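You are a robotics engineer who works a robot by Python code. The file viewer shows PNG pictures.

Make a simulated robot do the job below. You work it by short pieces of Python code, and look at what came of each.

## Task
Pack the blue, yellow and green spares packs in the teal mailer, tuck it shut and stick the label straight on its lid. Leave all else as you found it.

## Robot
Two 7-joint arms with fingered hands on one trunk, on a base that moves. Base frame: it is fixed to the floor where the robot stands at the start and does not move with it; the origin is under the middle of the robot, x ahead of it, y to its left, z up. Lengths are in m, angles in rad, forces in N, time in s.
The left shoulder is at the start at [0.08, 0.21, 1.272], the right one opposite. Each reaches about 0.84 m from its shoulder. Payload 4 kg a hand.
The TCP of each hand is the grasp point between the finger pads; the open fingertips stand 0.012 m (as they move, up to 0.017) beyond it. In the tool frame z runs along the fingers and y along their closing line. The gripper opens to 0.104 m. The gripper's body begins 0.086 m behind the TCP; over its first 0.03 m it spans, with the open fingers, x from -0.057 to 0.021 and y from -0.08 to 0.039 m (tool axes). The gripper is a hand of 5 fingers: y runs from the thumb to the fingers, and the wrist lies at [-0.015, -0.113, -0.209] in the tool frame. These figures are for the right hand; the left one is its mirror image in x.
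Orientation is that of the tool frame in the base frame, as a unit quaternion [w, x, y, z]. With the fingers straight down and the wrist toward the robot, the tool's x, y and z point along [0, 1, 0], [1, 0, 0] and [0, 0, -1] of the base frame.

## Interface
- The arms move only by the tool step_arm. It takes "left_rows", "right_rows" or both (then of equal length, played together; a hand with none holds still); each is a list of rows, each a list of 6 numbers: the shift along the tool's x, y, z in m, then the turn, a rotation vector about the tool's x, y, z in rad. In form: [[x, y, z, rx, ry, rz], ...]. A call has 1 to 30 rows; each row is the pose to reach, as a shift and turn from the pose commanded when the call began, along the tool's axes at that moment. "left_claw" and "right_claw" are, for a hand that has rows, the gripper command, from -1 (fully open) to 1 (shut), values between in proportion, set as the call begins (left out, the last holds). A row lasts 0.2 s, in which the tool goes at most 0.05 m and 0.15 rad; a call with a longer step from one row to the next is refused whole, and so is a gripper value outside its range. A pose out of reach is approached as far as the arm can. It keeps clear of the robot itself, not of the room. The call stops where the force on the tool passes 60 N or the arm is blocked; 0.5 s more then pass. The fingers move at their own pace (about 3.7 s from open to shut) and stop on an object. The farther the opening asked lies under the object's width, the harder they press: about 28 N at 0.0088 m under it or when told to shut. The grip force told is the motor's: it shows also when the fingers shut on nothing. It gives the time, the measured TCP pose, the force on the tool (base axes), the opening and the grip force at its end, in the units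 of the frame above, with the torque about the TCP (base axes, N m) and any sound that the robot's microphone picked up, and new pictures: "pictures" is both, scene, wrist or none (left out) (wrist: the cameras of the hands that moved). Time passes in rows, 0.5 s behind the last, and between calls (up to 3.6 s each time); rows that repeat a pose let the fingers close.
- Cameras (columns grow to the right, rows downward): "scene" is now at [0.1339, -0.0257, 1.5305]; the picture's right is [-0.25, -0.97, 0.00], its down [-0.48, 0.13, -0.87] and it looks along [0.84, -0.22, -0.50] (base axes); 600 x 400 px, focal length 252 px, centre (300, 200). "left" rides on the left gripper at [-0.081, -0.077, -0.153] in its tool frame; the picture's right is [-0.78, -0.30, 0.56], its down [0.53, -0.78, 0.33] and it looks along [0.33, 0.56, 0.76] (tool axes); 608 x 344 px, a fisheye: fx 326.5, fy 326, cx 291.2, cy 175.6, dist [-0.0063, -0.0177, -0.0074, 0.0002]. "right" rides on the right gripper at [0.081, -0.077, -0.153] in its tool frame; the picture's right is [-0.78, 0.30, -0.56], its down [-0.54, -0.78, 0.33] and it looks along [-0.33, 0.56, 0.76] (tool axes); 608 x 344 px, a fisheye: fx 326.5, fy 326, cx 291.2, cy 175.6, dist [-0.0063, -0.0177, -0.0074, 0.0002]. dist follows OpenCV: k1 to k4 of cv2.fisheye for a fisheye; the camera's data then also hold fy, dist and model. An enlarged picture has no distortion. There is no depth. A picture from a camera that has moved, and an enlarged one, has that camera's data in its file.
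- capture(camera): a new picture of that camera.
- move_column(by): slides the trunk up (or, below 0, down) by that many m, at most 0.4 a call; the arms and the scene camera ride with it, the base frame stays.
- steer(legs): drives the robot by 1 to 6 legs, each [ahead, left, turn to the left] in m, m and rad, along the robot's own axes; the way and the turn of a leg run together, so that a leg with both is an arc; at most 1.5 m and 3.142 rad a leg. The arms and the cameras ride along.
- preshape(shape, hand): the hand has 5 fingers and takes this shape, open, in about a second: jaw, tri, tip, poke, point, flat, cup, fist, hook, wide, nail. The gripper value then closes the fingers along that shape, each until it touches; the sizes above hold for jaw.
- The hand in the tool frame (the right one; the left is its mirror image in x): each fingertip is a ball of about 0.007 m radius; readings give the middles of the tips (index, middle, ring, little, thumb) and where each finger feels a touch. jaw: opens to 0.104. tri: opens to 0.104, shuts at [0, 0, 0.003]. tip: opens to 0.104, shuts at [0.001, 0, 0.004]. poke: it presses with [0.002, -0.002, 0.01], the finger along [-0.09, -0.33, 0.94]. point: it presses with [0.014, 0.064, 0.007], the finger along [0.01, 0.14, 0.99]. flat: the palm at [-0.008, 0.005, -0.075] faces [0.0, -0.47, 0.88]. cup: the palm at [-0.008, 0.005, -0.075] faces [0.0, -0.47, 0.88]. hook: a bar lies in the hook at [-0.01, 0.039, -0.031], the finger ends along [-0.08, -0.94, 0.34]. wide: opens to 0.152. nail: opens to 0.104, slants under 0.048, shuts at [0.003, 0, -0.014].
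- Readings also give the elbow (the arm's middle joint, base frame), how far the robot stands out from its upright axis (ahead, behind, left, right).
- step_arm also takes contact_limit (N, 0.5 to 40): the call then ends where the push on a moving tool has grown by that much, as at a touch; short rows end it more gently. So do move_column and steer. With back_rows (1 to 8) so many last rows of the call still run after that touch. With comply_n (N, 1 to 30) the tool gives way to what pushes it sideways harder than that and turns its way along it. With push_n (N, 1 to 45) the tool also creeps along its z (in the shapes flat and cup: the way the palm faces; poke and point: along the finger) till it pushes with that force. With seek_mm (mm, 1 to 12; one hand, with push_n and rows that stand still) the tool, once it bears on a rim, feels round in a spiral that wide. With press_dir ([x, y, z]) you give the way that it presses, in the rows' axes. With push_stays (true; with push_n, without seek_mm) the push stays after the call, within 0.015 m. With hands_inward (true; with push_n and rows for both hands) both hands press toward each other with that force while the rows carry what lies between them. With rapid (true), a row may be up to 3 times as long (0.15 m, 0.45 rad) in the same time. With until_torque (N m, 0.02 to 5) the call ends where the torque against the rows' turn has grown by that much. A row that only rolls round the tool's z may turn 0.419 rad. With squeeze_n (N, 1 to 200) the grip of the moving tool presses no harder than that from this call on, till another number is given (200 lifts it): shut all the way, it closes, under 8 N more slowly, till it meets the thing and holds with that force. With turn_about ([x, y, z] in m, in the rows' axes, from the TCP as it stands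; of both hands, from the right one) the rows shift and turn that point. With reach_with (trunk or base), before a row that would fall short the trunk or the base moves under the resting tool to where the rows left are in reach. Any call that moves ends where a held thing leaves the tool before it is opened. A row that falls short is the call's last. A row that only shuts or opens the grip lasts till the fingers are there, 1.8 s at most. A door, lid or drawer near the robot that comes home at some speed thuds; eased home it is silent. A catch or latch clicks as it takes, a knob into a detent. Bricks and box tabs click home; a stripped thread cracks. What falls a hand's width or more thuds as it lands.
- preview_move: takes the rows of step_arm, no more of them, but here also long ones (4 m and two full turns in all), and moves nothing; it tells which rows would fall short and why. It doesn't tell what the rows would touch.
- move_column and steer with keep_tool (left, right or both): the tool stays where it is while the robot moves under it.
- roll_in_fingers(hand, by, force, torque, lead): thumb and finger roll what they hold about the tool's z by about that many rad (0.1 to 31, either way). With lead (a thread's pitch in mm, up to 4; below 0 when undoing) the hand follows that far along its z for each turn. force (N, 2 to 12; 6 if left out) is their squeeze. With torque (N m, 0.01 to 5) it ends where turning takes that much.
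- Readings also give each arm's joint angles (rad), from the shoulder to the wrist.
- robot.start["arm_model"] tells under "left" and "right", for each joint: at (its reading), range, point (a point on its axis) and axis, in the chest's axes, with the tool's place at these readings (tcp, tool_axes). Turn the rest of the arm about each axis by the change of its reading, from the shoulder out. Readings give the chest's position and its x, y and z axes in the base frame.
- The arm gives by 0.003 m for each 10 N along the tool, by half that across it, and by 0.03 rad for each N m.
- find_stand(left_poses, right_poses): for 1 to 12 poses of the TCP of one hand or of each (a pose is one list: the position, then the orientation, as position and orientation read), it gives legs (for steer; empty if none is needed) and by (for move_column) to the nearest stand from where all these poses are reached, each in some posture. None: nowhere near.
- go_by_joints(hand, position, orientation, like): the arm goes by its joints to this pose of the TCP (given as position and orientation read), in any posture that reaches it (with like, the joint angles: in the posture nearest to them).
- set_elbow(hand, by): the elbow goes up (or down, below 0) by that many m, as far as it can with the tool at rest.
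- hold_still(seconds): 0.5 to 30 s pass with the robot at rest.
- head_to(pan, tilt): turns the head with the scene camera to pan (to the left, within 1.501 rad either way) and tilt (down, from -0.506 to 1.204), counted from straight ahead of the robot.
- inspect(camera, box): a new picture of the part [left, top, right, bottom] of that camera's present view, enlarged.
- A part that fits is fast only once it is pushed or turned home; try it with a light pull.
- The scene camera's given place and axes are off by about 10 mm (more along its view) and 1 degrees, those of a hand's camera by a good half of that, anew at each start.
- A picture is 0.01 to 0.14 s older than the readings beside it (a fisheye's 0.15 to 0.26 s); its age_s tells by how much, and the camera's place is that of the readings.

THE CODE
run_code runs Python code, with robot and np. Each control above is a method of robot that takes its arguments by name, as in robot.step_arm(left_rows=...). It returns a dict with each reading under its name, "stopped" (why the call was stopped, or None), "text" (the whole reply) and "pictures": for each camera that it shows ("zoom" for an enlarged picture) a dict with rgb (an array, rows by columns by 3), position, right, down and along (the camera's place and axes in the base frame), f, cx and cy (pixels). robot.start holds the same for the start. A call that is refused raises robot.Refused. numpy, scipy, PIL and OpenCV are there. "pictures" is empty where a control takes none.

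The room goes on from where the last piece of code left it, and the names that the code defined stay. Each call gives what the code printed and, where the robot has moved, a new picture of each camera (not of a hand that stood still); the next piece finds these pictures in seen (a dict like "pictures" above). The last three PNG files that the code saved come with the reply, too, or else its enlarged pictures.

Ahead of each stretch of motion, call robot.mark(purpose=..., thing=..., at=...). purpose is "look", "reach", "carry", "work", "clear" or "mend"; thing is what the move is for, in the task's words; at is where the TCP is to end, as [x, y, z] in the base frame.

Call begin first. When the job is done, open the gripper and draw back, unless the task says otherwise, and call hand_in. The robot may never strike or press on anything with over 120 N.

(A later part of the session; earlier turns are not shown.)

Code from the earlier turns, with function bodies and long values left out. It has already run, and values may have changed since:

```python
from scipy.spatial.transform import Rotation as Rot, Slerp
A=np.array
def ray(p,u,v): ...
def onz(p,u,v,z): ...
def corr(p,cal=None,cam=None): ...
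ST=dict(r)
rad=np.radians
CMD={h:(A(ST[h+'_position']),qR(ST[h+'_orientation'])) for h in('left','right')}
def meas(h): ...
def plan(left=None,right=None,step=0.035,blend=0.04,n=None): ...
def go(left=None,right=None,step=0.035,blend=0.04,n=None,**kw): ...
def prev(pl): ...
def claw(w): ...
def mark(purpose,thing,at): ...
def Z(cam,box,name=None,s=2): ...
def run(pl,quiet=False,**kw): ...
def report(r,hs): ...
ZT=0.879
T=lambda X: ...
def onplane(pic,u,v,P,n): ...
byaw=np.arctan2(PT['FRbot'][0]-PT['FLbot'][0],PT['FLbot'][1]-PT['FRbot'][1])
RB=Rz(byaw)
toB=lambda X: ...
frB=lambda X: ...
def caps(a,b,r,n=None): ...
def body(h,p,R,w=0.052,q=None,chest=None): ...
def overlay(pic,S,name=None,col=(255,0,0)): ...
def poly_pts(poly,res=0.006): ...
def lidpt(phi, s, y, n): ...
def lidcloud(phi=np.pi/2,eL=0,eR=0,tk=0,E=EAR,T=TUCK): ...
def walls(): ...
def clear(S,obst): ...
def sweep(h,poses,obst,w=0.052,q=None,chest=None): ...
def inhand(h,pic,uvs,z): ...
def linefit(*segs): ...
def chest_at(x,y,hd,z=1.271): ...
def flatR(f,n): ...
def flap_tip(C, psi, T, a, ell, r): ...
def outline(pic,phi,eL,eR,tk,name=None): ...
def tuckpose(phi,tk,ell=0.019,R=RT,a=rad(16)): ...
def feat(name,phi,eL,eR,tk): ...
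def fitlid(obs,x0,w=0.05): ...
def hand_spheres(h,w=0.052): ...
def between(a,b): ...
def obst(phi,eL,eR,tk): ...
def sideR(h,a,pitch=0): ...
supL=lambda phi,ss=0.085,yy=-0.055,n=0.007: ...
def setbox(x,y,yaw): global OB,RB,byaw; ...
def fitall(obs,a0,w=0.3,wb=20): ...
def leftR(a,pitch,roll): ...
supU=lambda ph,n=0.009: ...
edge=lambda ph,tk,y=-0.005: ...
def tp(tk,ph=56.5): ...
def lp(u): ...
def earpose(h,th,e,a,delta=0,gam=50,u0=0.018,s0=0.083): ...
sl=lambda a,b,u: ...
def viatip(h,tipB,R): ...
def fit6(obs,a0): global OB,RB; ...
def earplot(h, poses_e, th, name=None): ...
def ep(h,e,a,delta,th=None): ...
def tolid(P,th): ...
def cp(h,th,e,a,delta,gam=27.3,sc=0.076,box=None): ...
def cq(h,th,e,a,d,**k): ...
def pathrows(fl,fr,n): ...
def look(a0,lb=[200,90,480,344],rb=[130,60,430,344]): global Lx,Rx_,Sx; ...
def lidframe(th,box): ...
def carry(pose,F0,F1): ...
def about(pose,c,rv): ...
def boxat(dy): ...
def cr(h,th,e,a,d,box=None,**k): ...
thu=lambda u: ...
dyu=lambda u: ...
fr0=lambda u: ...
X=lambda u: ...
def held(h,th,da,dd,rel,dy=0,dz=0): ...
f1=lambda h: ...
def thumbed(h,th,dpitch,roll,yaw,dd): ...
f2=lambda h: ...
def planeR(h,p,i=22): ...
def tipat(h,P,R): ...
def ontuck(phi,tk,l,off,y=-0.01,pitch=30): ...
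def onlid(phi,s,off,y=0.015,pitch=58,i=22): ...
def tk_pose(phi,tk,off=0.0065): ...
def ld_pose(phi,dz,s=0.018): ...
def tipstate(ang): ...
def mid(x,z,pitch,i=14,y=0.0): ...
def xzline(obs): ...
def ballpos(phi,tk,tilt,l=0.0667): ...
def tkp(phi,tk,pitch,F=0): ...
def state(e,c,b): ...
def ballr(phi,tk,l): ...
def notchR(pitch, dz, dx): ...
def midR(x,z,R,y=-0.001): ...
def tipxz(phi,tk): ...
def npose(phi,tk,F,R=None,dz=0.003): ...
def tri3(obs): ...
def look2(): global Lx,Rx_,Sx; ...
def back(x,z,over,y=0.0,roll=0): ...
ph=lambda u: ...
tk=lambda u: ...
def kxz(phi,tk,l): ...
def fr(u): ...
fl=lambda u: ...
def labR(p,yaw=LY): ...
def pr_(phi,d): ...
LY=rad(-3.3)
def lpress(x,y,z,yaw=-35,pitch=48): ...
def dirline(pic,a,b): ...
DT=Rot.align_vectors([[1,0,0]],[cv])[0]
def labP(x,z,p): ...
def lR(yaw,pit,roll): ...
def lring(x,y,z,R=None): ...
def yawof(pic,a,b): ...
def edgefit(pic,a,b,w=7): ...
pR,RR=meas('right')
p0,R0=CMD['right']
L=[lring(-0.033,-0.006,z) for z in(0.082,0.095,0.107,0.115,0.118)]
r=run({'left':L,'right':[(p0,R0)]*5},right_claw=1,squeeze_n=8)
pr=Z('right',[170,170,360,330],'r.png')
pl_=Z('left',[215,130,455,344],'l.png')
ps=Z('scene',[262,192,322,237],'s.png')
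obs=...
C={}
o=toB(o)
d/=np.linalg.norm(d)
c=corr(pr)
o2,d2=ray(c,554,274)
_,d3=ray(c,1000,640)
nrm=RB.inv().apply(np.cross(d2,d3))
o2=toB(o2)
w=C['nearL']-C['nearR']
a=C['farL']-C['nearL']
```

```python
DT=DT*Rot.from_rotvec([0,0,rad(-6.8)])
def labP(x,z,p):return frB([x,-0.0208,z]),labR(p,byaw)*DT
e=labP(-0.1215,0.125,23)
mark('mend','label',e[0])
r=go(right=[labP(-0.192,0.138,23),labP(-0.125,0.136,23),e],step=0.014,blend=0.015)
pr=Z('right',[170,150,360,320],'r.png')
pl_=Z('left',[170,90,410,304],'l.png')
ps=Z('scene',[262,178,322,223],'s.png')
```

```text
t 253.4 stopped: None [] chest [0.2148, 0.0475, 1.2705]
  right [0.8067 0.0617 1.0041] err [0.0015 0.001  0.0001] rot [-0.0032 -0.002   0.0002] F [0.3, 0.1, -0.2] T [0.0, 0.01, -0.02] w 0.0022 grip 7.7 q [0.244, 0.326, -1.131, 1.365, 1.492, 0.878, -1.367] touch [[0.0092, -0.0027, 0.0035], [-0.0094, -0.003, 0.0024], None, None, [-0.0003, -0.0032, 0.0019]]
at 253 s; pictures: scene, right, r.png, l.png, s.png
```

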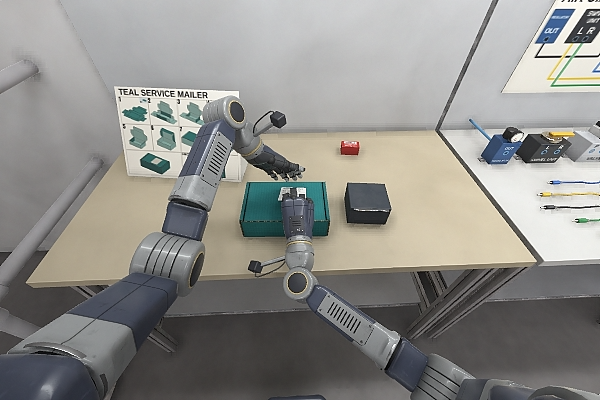

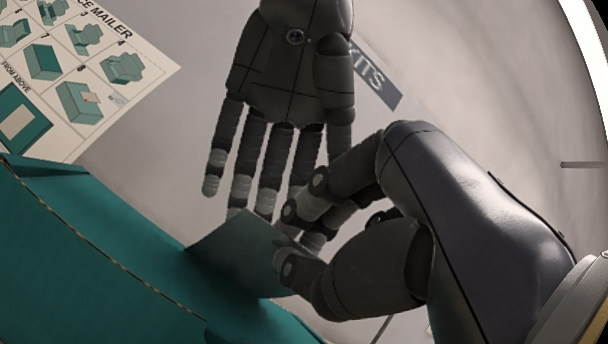

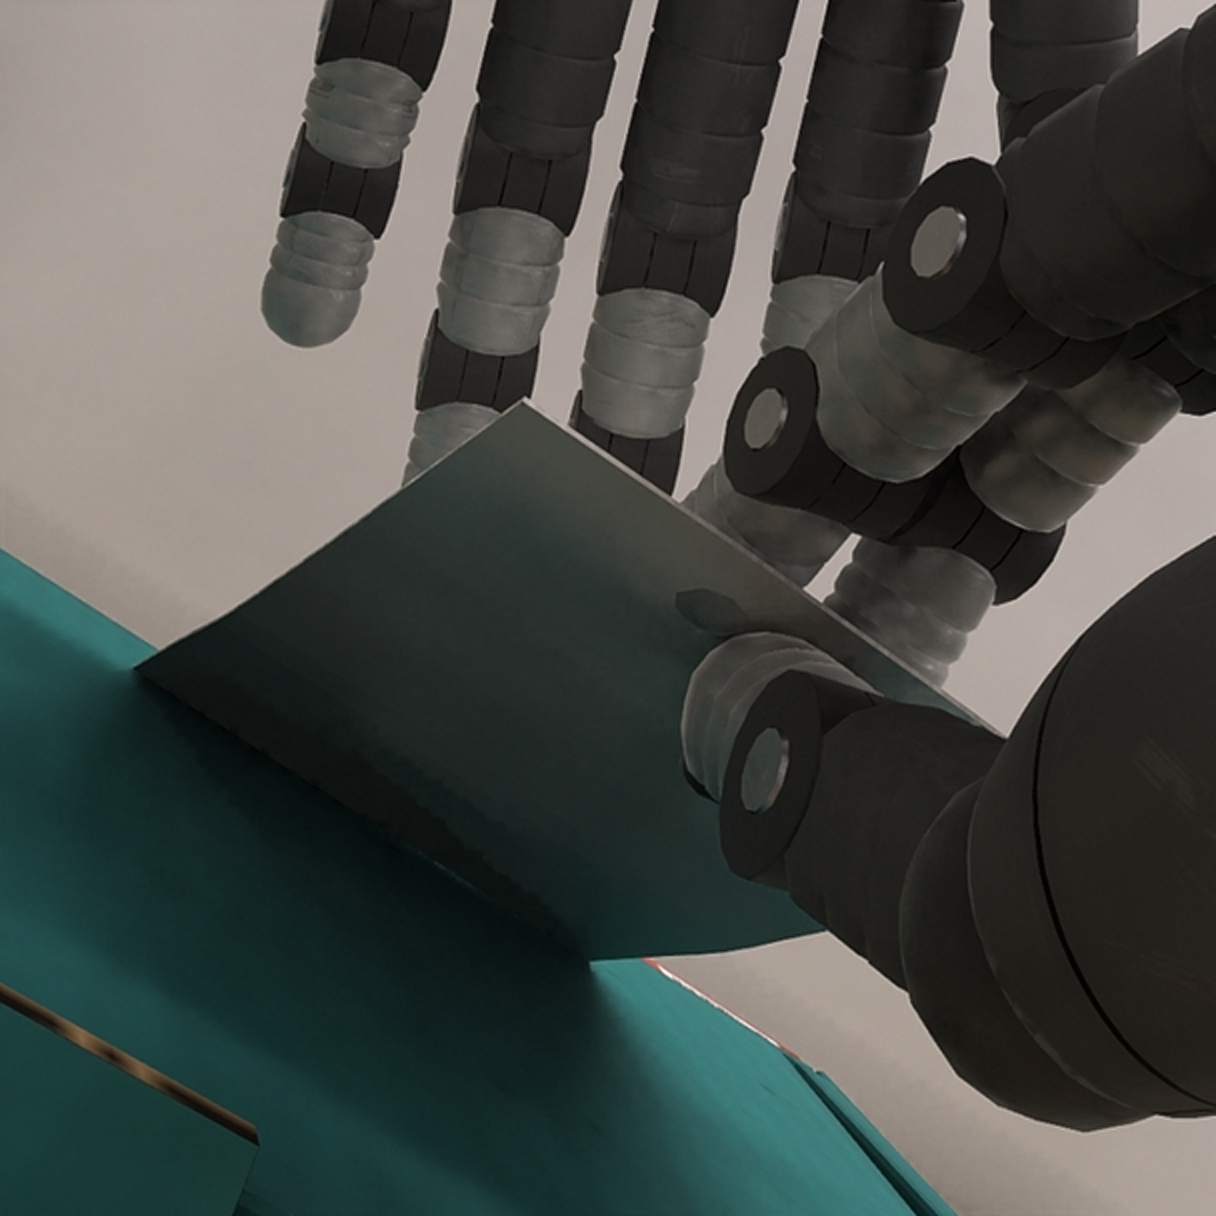

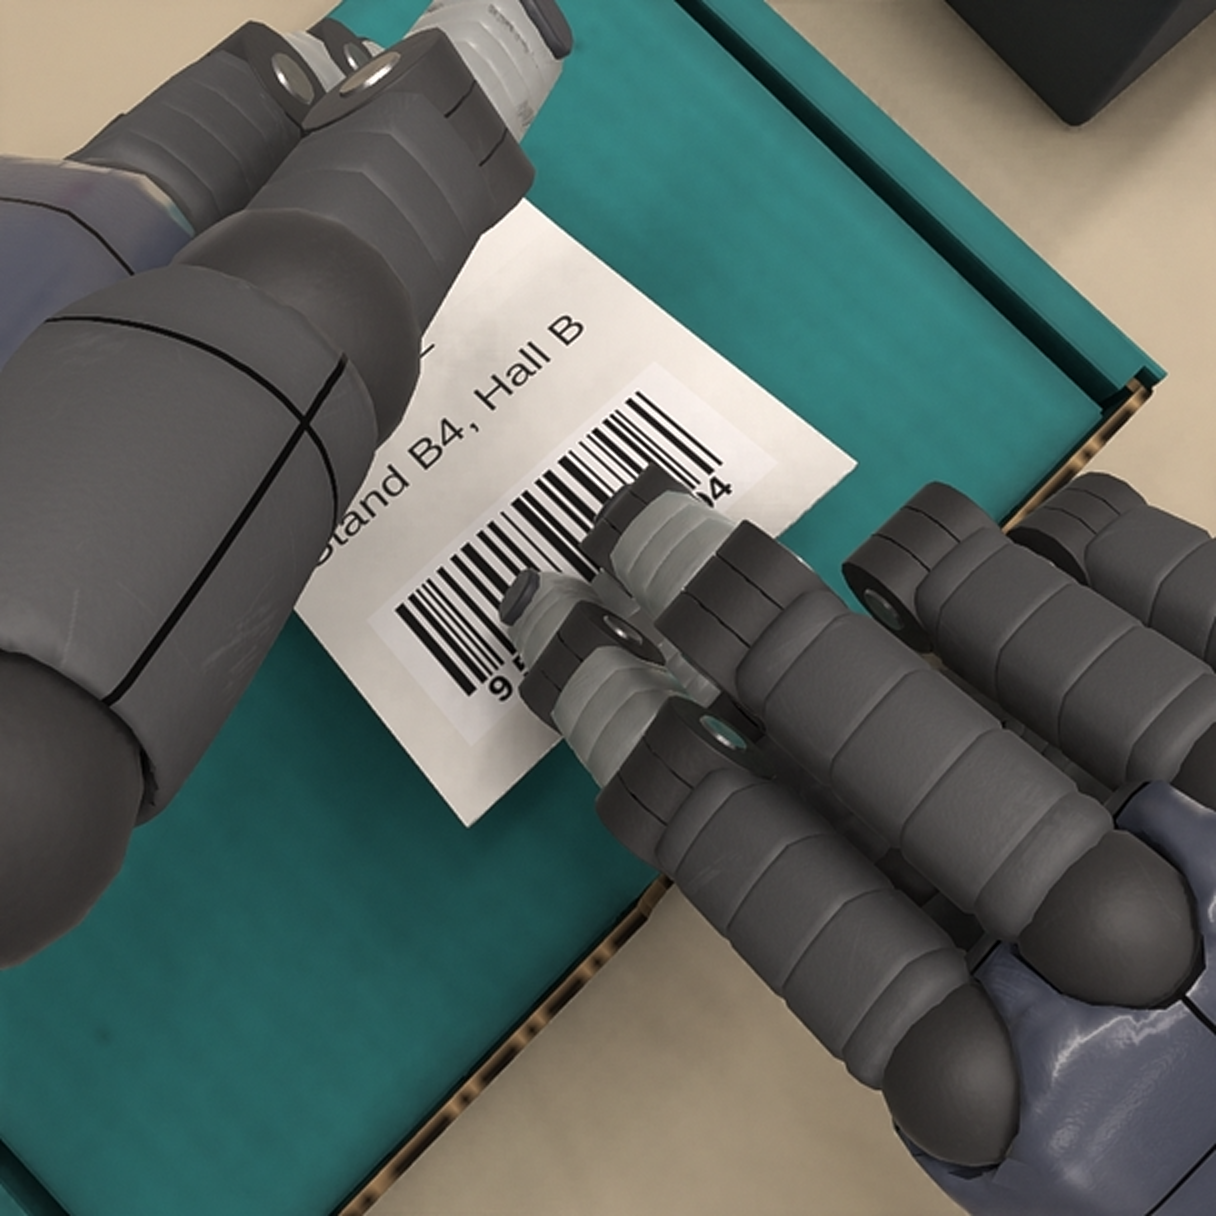

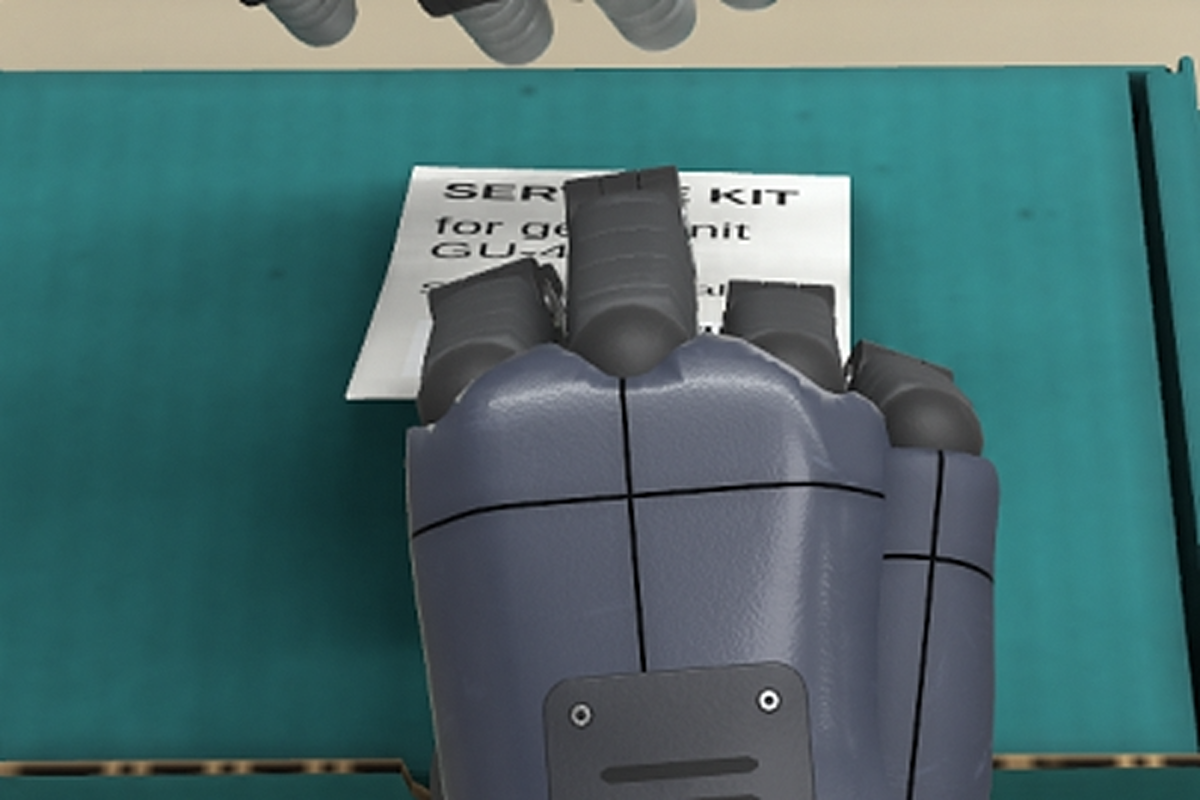

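```python
zl=ZT+0.0755
for n,(u,v) in dict(farL=(414,166),farR=(849,175),hL=(0,71),hR=(1130,67),fL=(0,768),fR=(1190,761)).items():print(n,toB(onz(corr(ps),u,v,zl)))
print('nearL',toB(tri3([(pl_,469,826),(ps,345,399)])[0]))
print(yawof(ps,(420,166),(560,169)),yawof(ps,(690,172),(845,175)),yawof(ps,(10,71),(1120,67)))
```

```text
farL [-0.0243  0.0139  0.0755]
farR [-0.027  -0.0621  0.0755]
hL [0.0005 0.0886 0.0755]
hR [ 0.0005 -0.1132  0.0755]
fL [-0.1576  0.0726  0.0755]
fR [-0.1576 -0.1112  0.0755]
nearL [-0.1271  0.0176  0.1258]
-2.24 -2.07 -0.15
at 253 s; pictures: none, as the robot has not moved
```

```python
LYc=rad(2.0)
def labP(x,z,p):return frB([x,-0.0208,z]),labR(p,byaw+LYc)*DT
e=labP(-0.1215,0.112,23)
mark('carry','label',e[0])
r=run({'right':[labP(-0.1205,0.128,23),labP(-0.119,0.126,23),labP(-0.120,0.120,23),labP(-0.121,0.115,23),e]})
pr=Z('right',[150,170,380,344],'r.png')
ps=Z('scene',[262,178,322,223],'s.png')
```

```text
t 254.8 stopped: None [] chest [0.2154, 0.0478, 1.2709]
  right [0.8055 0.0617 0.9908] err [ 0.0003  0.001  -0.0002] rot [-0.0047  0.0016 -0.0018] F [-0.9, 0.3, 0.5] T [0.0, 0.01, 0.05] w 0.0004 grip 7.9 q [0.305, 0.319, -1.183, 1.34, 1.44, 0.845, -1.29] touch [[0.0077, -0.002, 0.0021], [-0.0081, -0.0024, 0.002], None, None, [-0.0004, -0.0031, 0.0029]]
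at 255 s; pictures: scene, right, r.png, s.png
```

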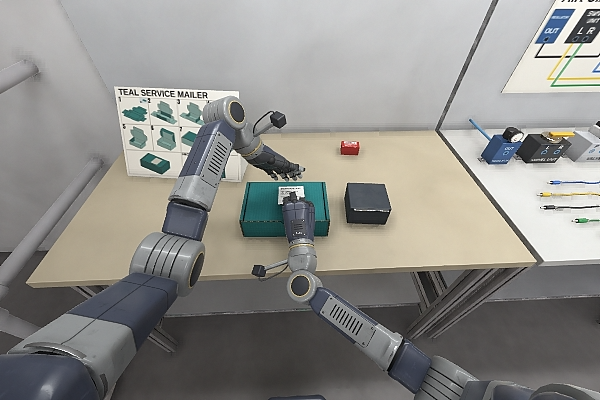

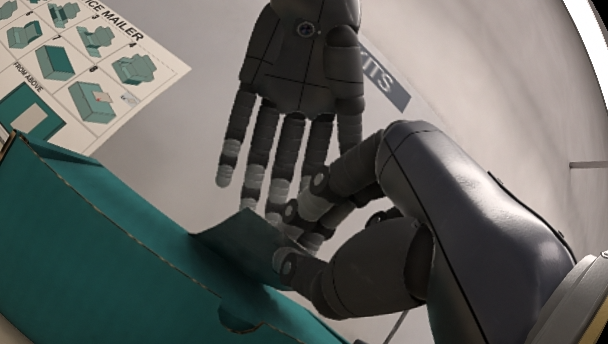

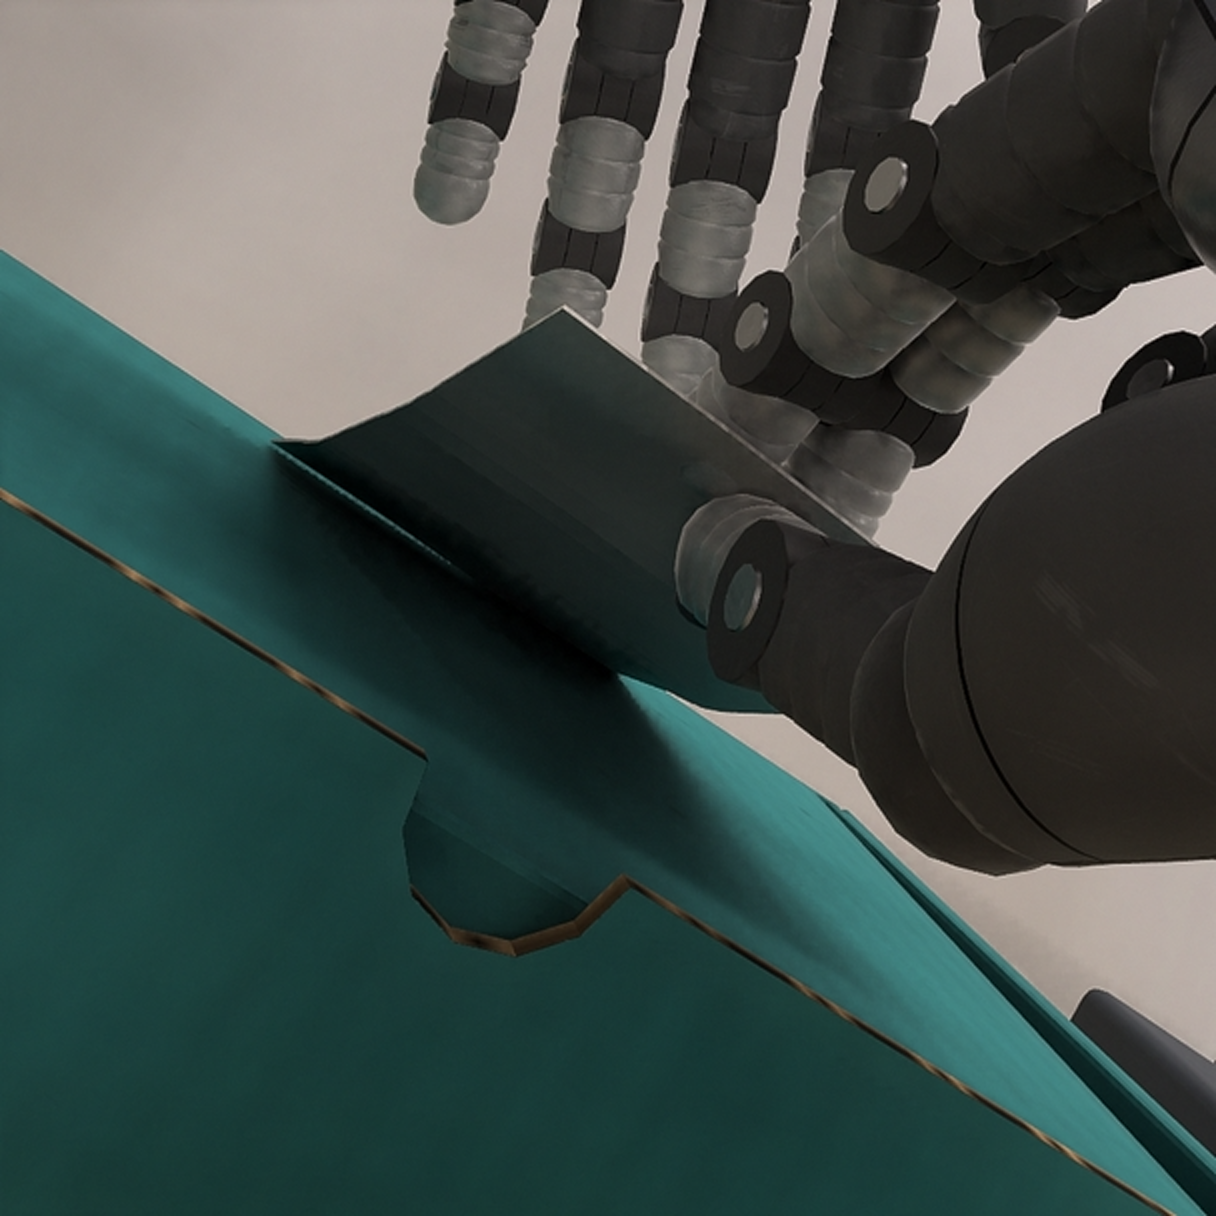

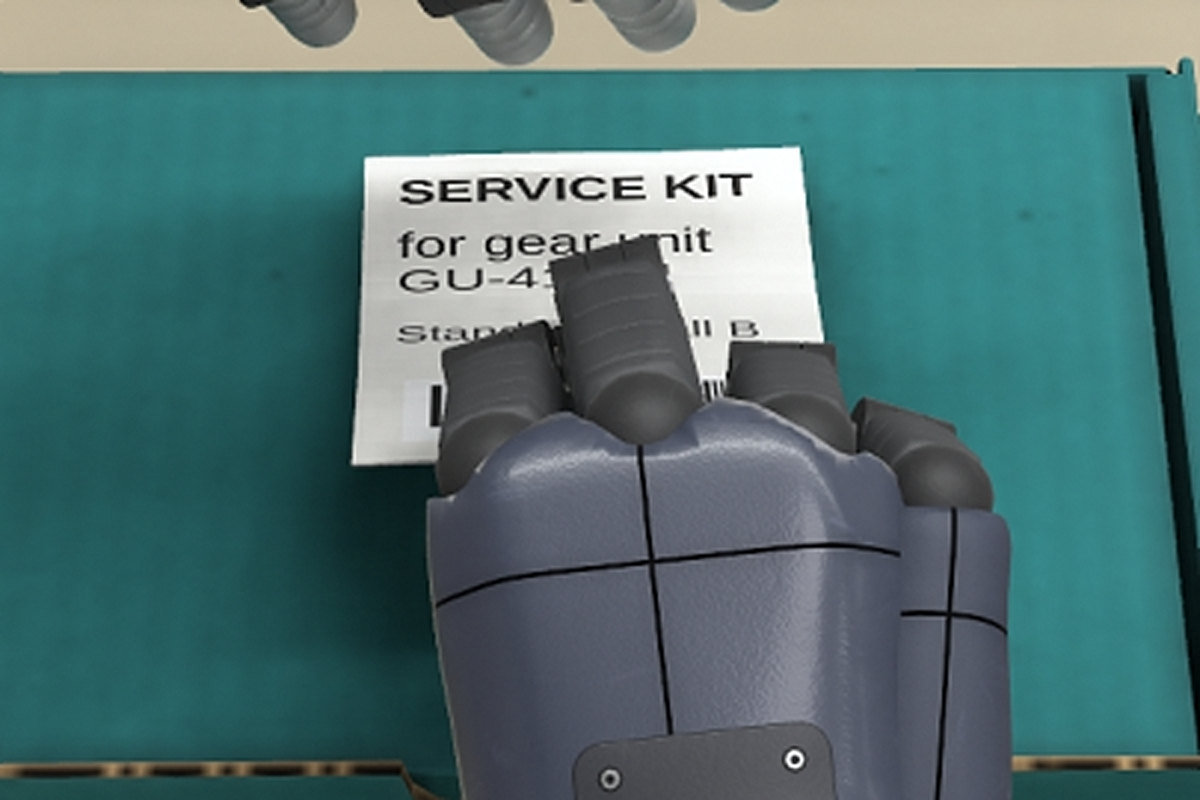

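```python
y1=yawof(ps,(370,157),(795,147));y0=yawof(ps,(10,72),(1120,69));print(y1,y0)
for n,(u,v) in dict(farL=(364,157),farR=(800,147)).items():print(n,toB(onz(corr(ps),u,v,zl)))
LYc-=rad(y1-y0)
e=labP(-0.1205,0.110,23)
L=[lring(-0.034,-0.006,0.112),lring(-0.036,-0.006,0.100),lring(-0.037,-0.006,0.093)]
mark('reach','label',L[-1][0])
r=run({'left':L,'right':[labP(-0.121,0.111,23),e,e]})
ps=Z('scene',[262,178,322,223],'s.png')
pl_=Z('left',[170,90,410,304],'l.png')
```

```text
1.47 -0.24
farL [-0.0214  0.0226  0.0755]
farR [-0.0193 -0.0538  0.0755]
t 255.7 stopped: None [] chest [0.2152, 0.0479, 1.2709]
  left [0.7884 0.0785 1.0072] err [-0.0026  0.0001 -0.0003] rot [ 0.001   0.001  -0.0002] F [0.3, 0.3, -0.5] T [0.0, -0.02, -0.01] w 0.0961 grip 0.0 q [-0.056, 1.054, -0.246, 0.85, 0.668, -1.688, 0.126] touch None
  right [0.8068 0.0604 0.9893] err [ 0.0006 -0.0003  0.0003] rot [-0.0036  0.0032 -0.0019] F [0.3, -1.6, 0.5] T [0.0, -0.03, 0.0] w 0.0 grip 8.2 q [0.26, 0.33, -1.162, 1.321, 1.464, 0.892, -1.307] touch [[0.0091, -0.0025, 0.0028], [-0.0077, -0.0046, 0.003], None, None, [-0.0003, -0.0028, 0.0026]]
at 256 s; pictures: scene, left, s.png, l.png
```

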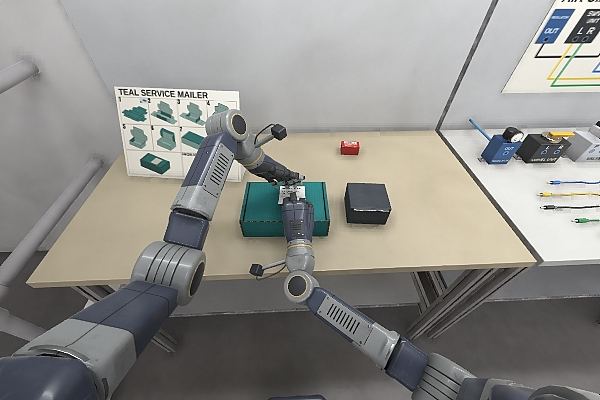

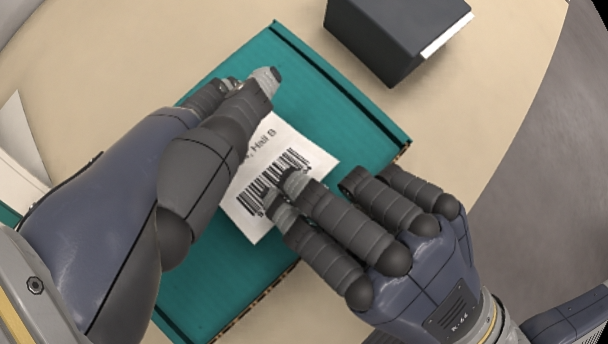

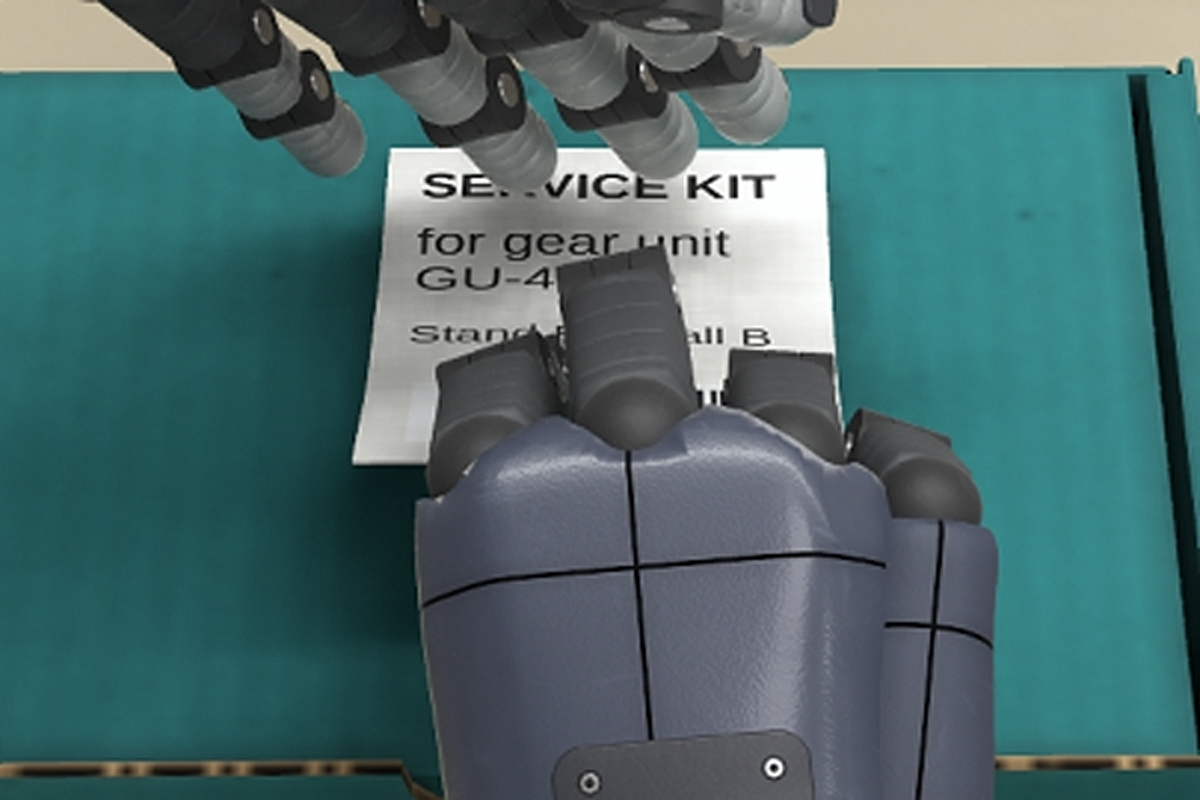

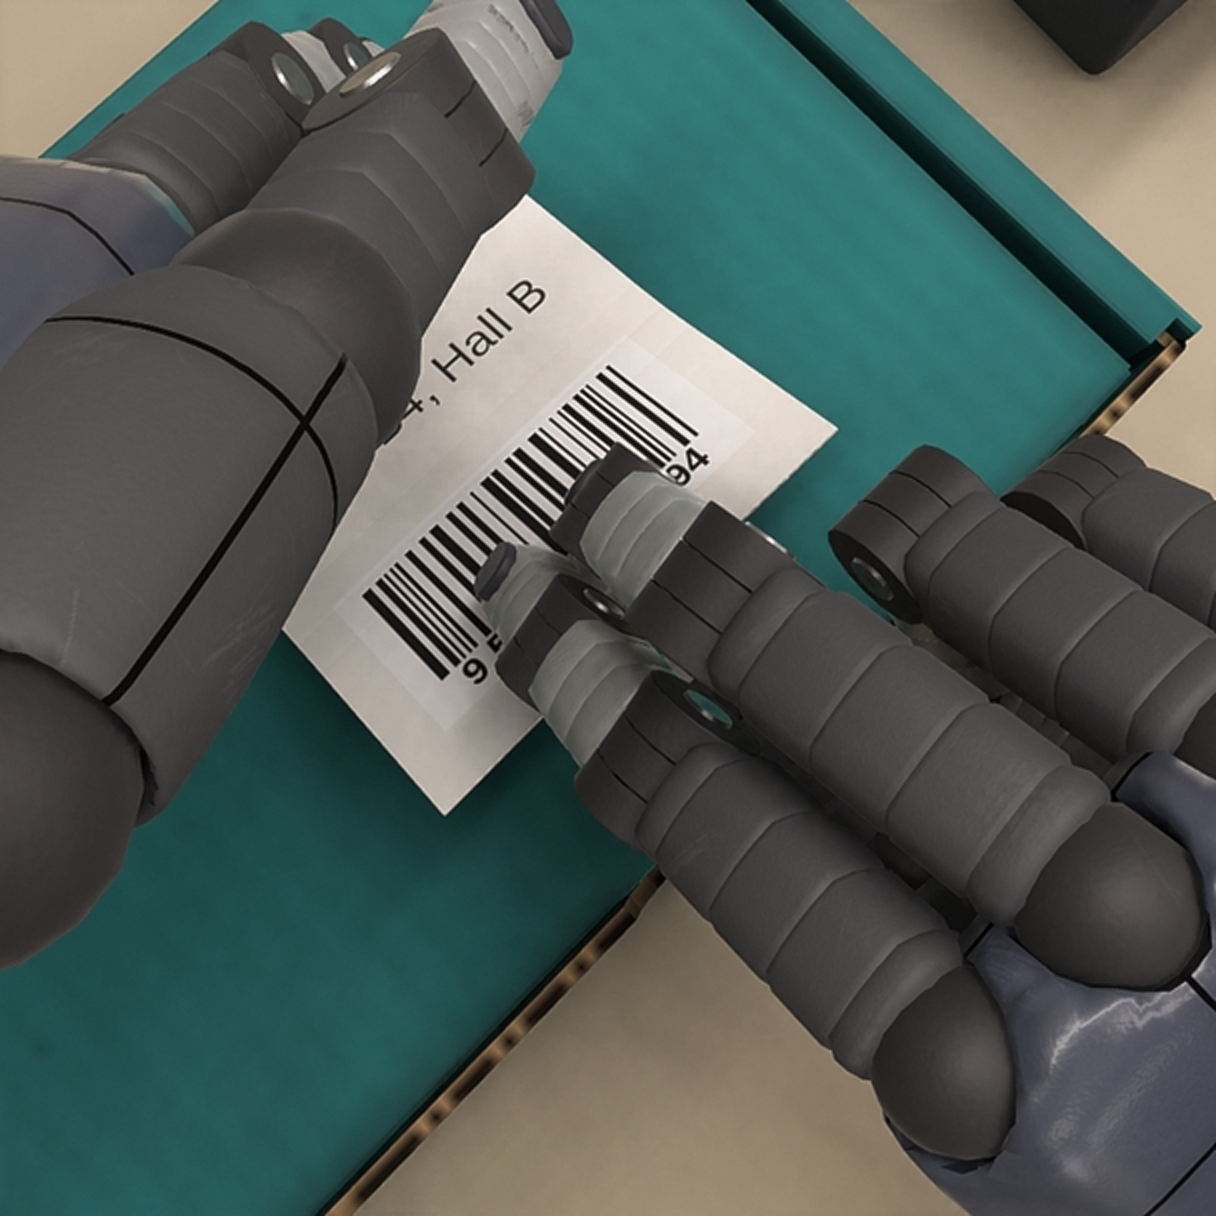

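```python
L=[lring(-0.037,-0.007,z) for z in(0.086,0.081,0.077,0.074,0.072)]
mark('work','label',L[-1][0])
r=run({'left':L});print(r['left_touch'],r['right_ft_force'],r.get('sound'))
pr0=Z('right',[150,170,380,344],'r0.png')
p0,R0=CMD['right']
mark('clear','label',p0)
r=run({'right':[(p0,R0)]},right_claw=claw(0.016));print(r['text'])
pr=Z('right',[150,170,380,344],'r.png')
ps=Z('scene',[262,178,322,223],'s.png')
```

```text
t 257.2 stopped: None [] chest [0.2123, 0.0496, 1.2717]
  left [0.7902 0.0778 0.9908] err [-0.0008  0.0004  0.0043] rot [-0.0046 -0.0313  0.0061] F [-3.8, 2.4, 9.9] T [0.02, -0.87, 0.18] w 0.0961 grip 0.0 q [-0.054, 1.016, -0.25, 0.864, 0.656, -1.637, 0.108] touch [None, [0.0141, 0.109, -0.015], [0.0333, 0.1037, -0.0229], None, None]
[None, [0.0141, 0.109, -0.015], [0.0333, 0.1037, -0.0229], None, None] [2.8, 0.2, -1.2] None
t 259.4 stopped: None [] chest [0.2116, 0.0486, 1.2706]
  right [0.8079 0.0606 0.9893] err [ 0.0017 -0.0001  0.0003] rot [-0.0032  0.0014  0.0001] F [-0.2, 0.3, 0.1] T [0.0, -0.03, 0.0] w 0.0192 grip 0.1 q [0.257, 0.337, -1.161, 1.311, 1.466, 0.892, -1.299] touch None
t: 259.4
left_position: [0.7908, 0.0755, 0.9931]
left_orientation: [-0.036, 0.782, 0.546, -0.298]
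left_ft_force: [-4.3, -0.2, 11.8]
left_mean force: [-3.37, 0.38, 10.64]
left_wrist_torque: [-0.06, -1.06, 0.01]
left_gripper_width: 0.0961
left_finger_force: 0.1
left_shape: flat
left_fingertips: [[-0.0123, 0.0961, -0.0253], [0.0103, 0.1055, -0.0192], [0.0323, 0.0982, -0.0237], [0.0549, 0.0755, -0.0358], [-0.0408, 0.0566, -0.0473]]
left_touch: [-, -, [0.0358, 0.1029, -0.0235], -, -]
left_joint angles: [-0.056, 1.016, -0.25, 0.864, 0.66, -1.632, 0.098]
left_elbow: [0.529, 0.2577, 1.0984]
right_position: [0.8079, 0.0606, 0.9893]
right_orientation: [0.408, 0.564, 0.615, 0.371]
right_ft_force: [-0.2, 0.3, 0.1]
right_mean force: [0.58, 1.04, -0.34]
right_wrist_torque: [0.0, -0.03, 0.0]
right_gripper_width: 0.0192
right_finger_force: 0.1
right_shape: tri
right_fingertips: [[0.0086, 0.015, 0.0045], [-0.0094, 0.0153, 0.0039], [-0.0258, -0.0066, -0.0559], [-0.0371, -0.0084, -0.0619], [-0.0015, -0.0181, 0.0031]]
right_joint angles: [0.257, 0.337, -1.161, 1.311, 1.466, 0.892, -1.299]
right_elbow: [0.3822, -0.1972, 0.9864]
right joints allow a turn about the tool's z of: [1.92, -0.698]
trunk travel left (down, up): [-0.645, 0.195]
robot x, y, heading: [0.2111, 0.0472, 0.03]
stands out: [0.691, 0.27, 0.278, 0.324]
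chest position: [0.2116, 0.0486, 1.2706]
chest axes: [[0.9996, 0.0288, -0.0007], [-0.0288, 0.9996, 0.0], [0.0007, 0.0001, 1.0]]
head pan, tilt: [-0.051, 0.799]
at 259 s; pictures: scene, right, left, r0.png, r.png, s.png
```

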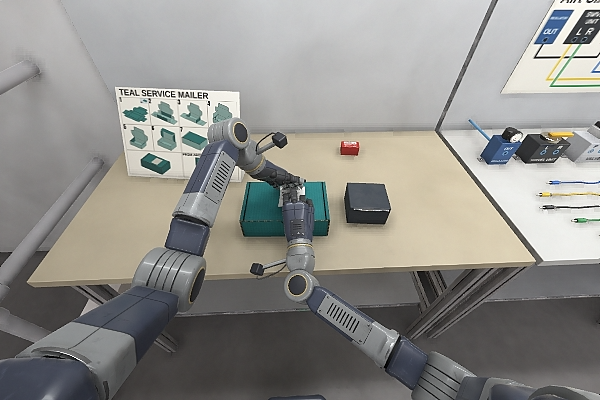

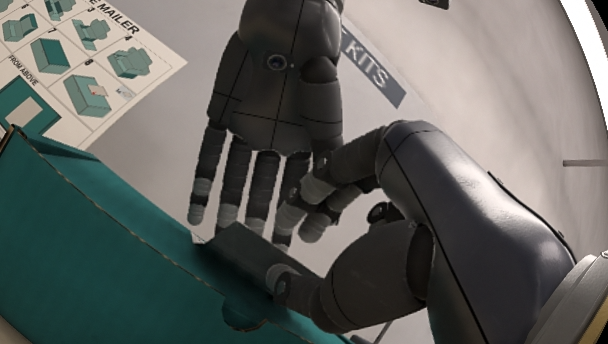

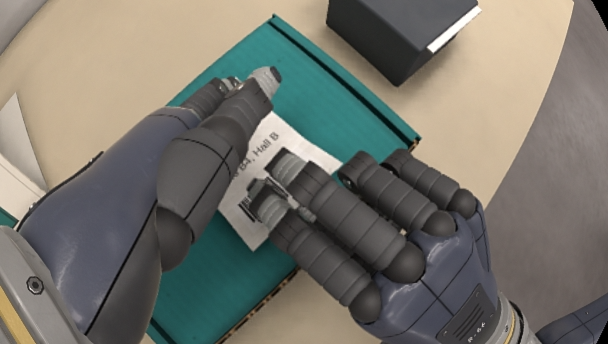

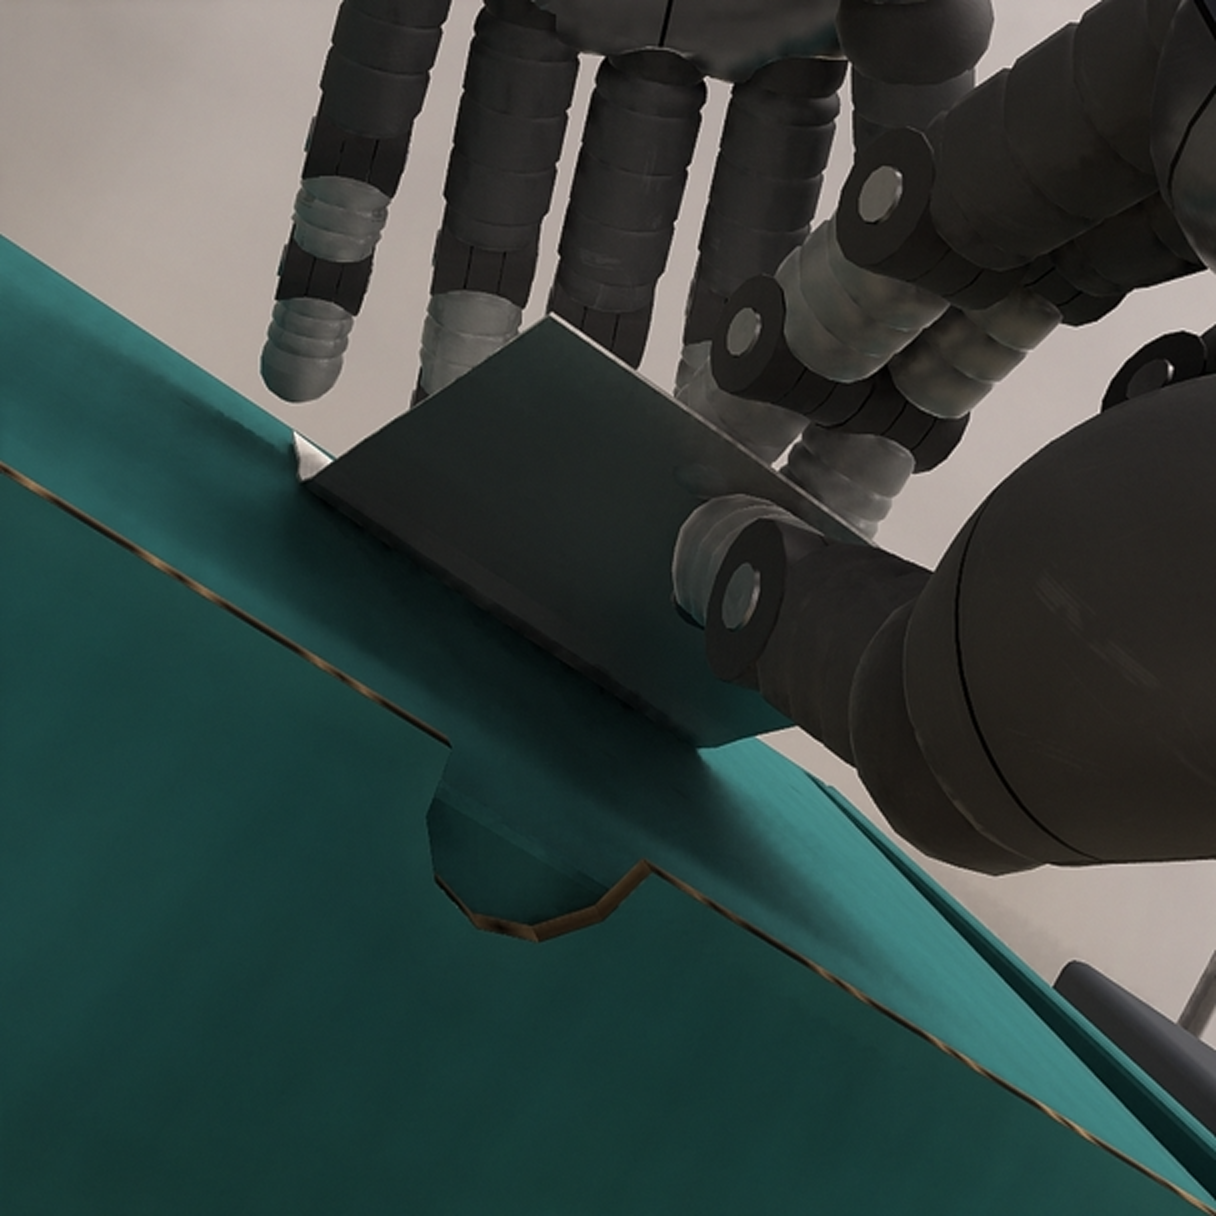

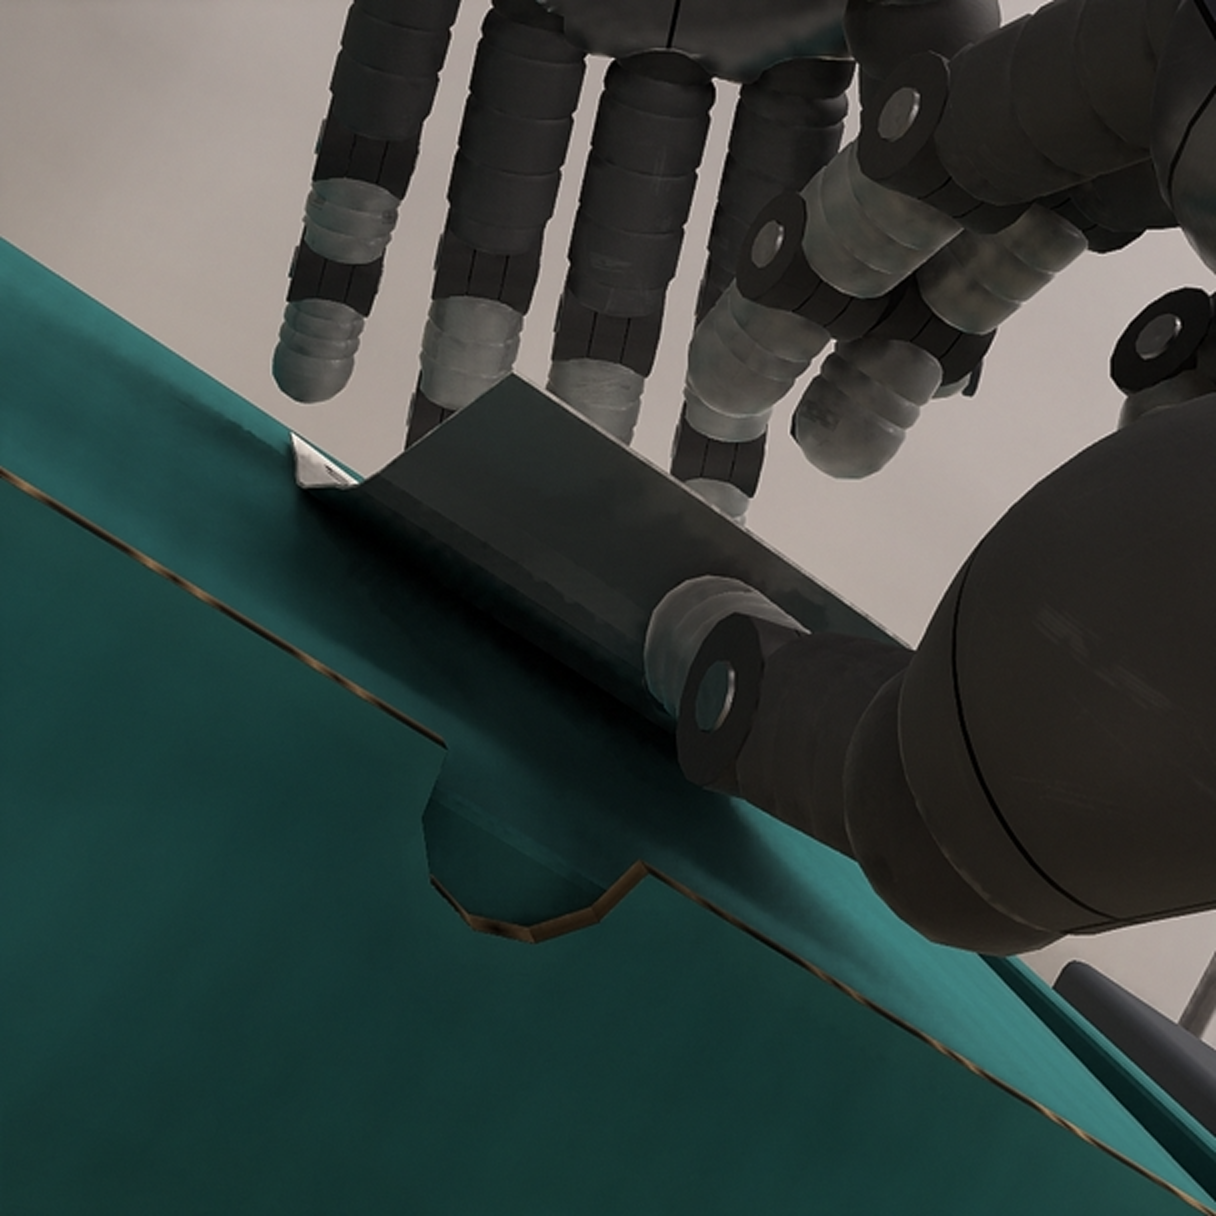

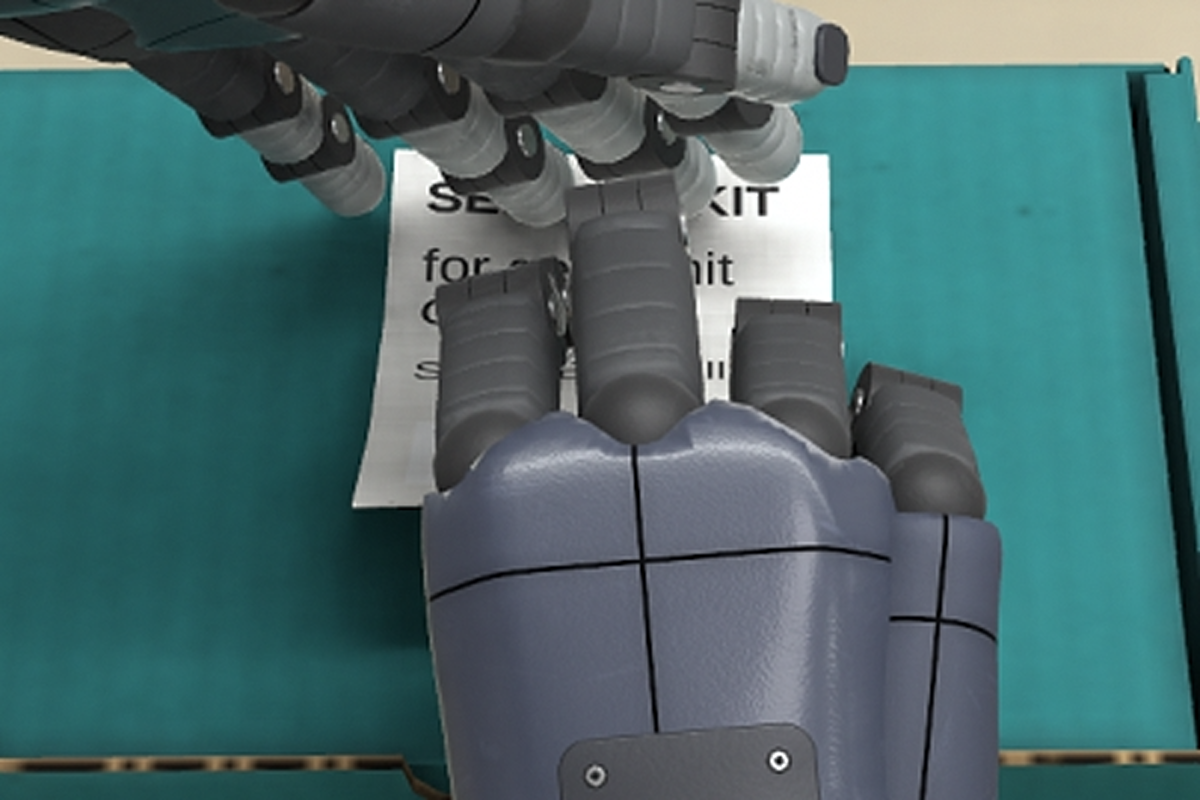

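```python
p0,R0=CMD['right']
pe=p0+A([-0.028,0,0.001])
mark('clear','label',pe)
rows=[(p0+A([-d,0,d/28]),R0) for d in(0.001,0.002,0.0035,0.005,0.007,0.009,0.012,0.015,0.019,0.023,0.028)]
r=run({'right':rows},contact_limit=2);print(r['left_ft_force'],r['left_touch'],r.get('sound'))
pr=Z('right',[150,170,380,344],'r.png')
ps=Z('scene',[262,178,322,223],'s.png')
```

```text
t 262.1 stopped: None [] chest [0.2117, 0.0486, 1.2706]
  right [0.7783 0.0609 0.9909] err [0.0001 0.0002 0.0009] rot [-0.0048  0.0014  0.0025] F [-0.1, 0.1, -0.3] T [0.04, -0.01, 0.0] w 0.0169 grip 0.1 q [0.321, 0.23, -1.187, 1.393, 1.388, 0.873, -1.328] touch None
[-3.1, 0.8, 11.3] [None, None, [0.037, 0.1054, -0.0231], None, None] None
at 262 s; pictures: scene, right, r.png, s.png
```

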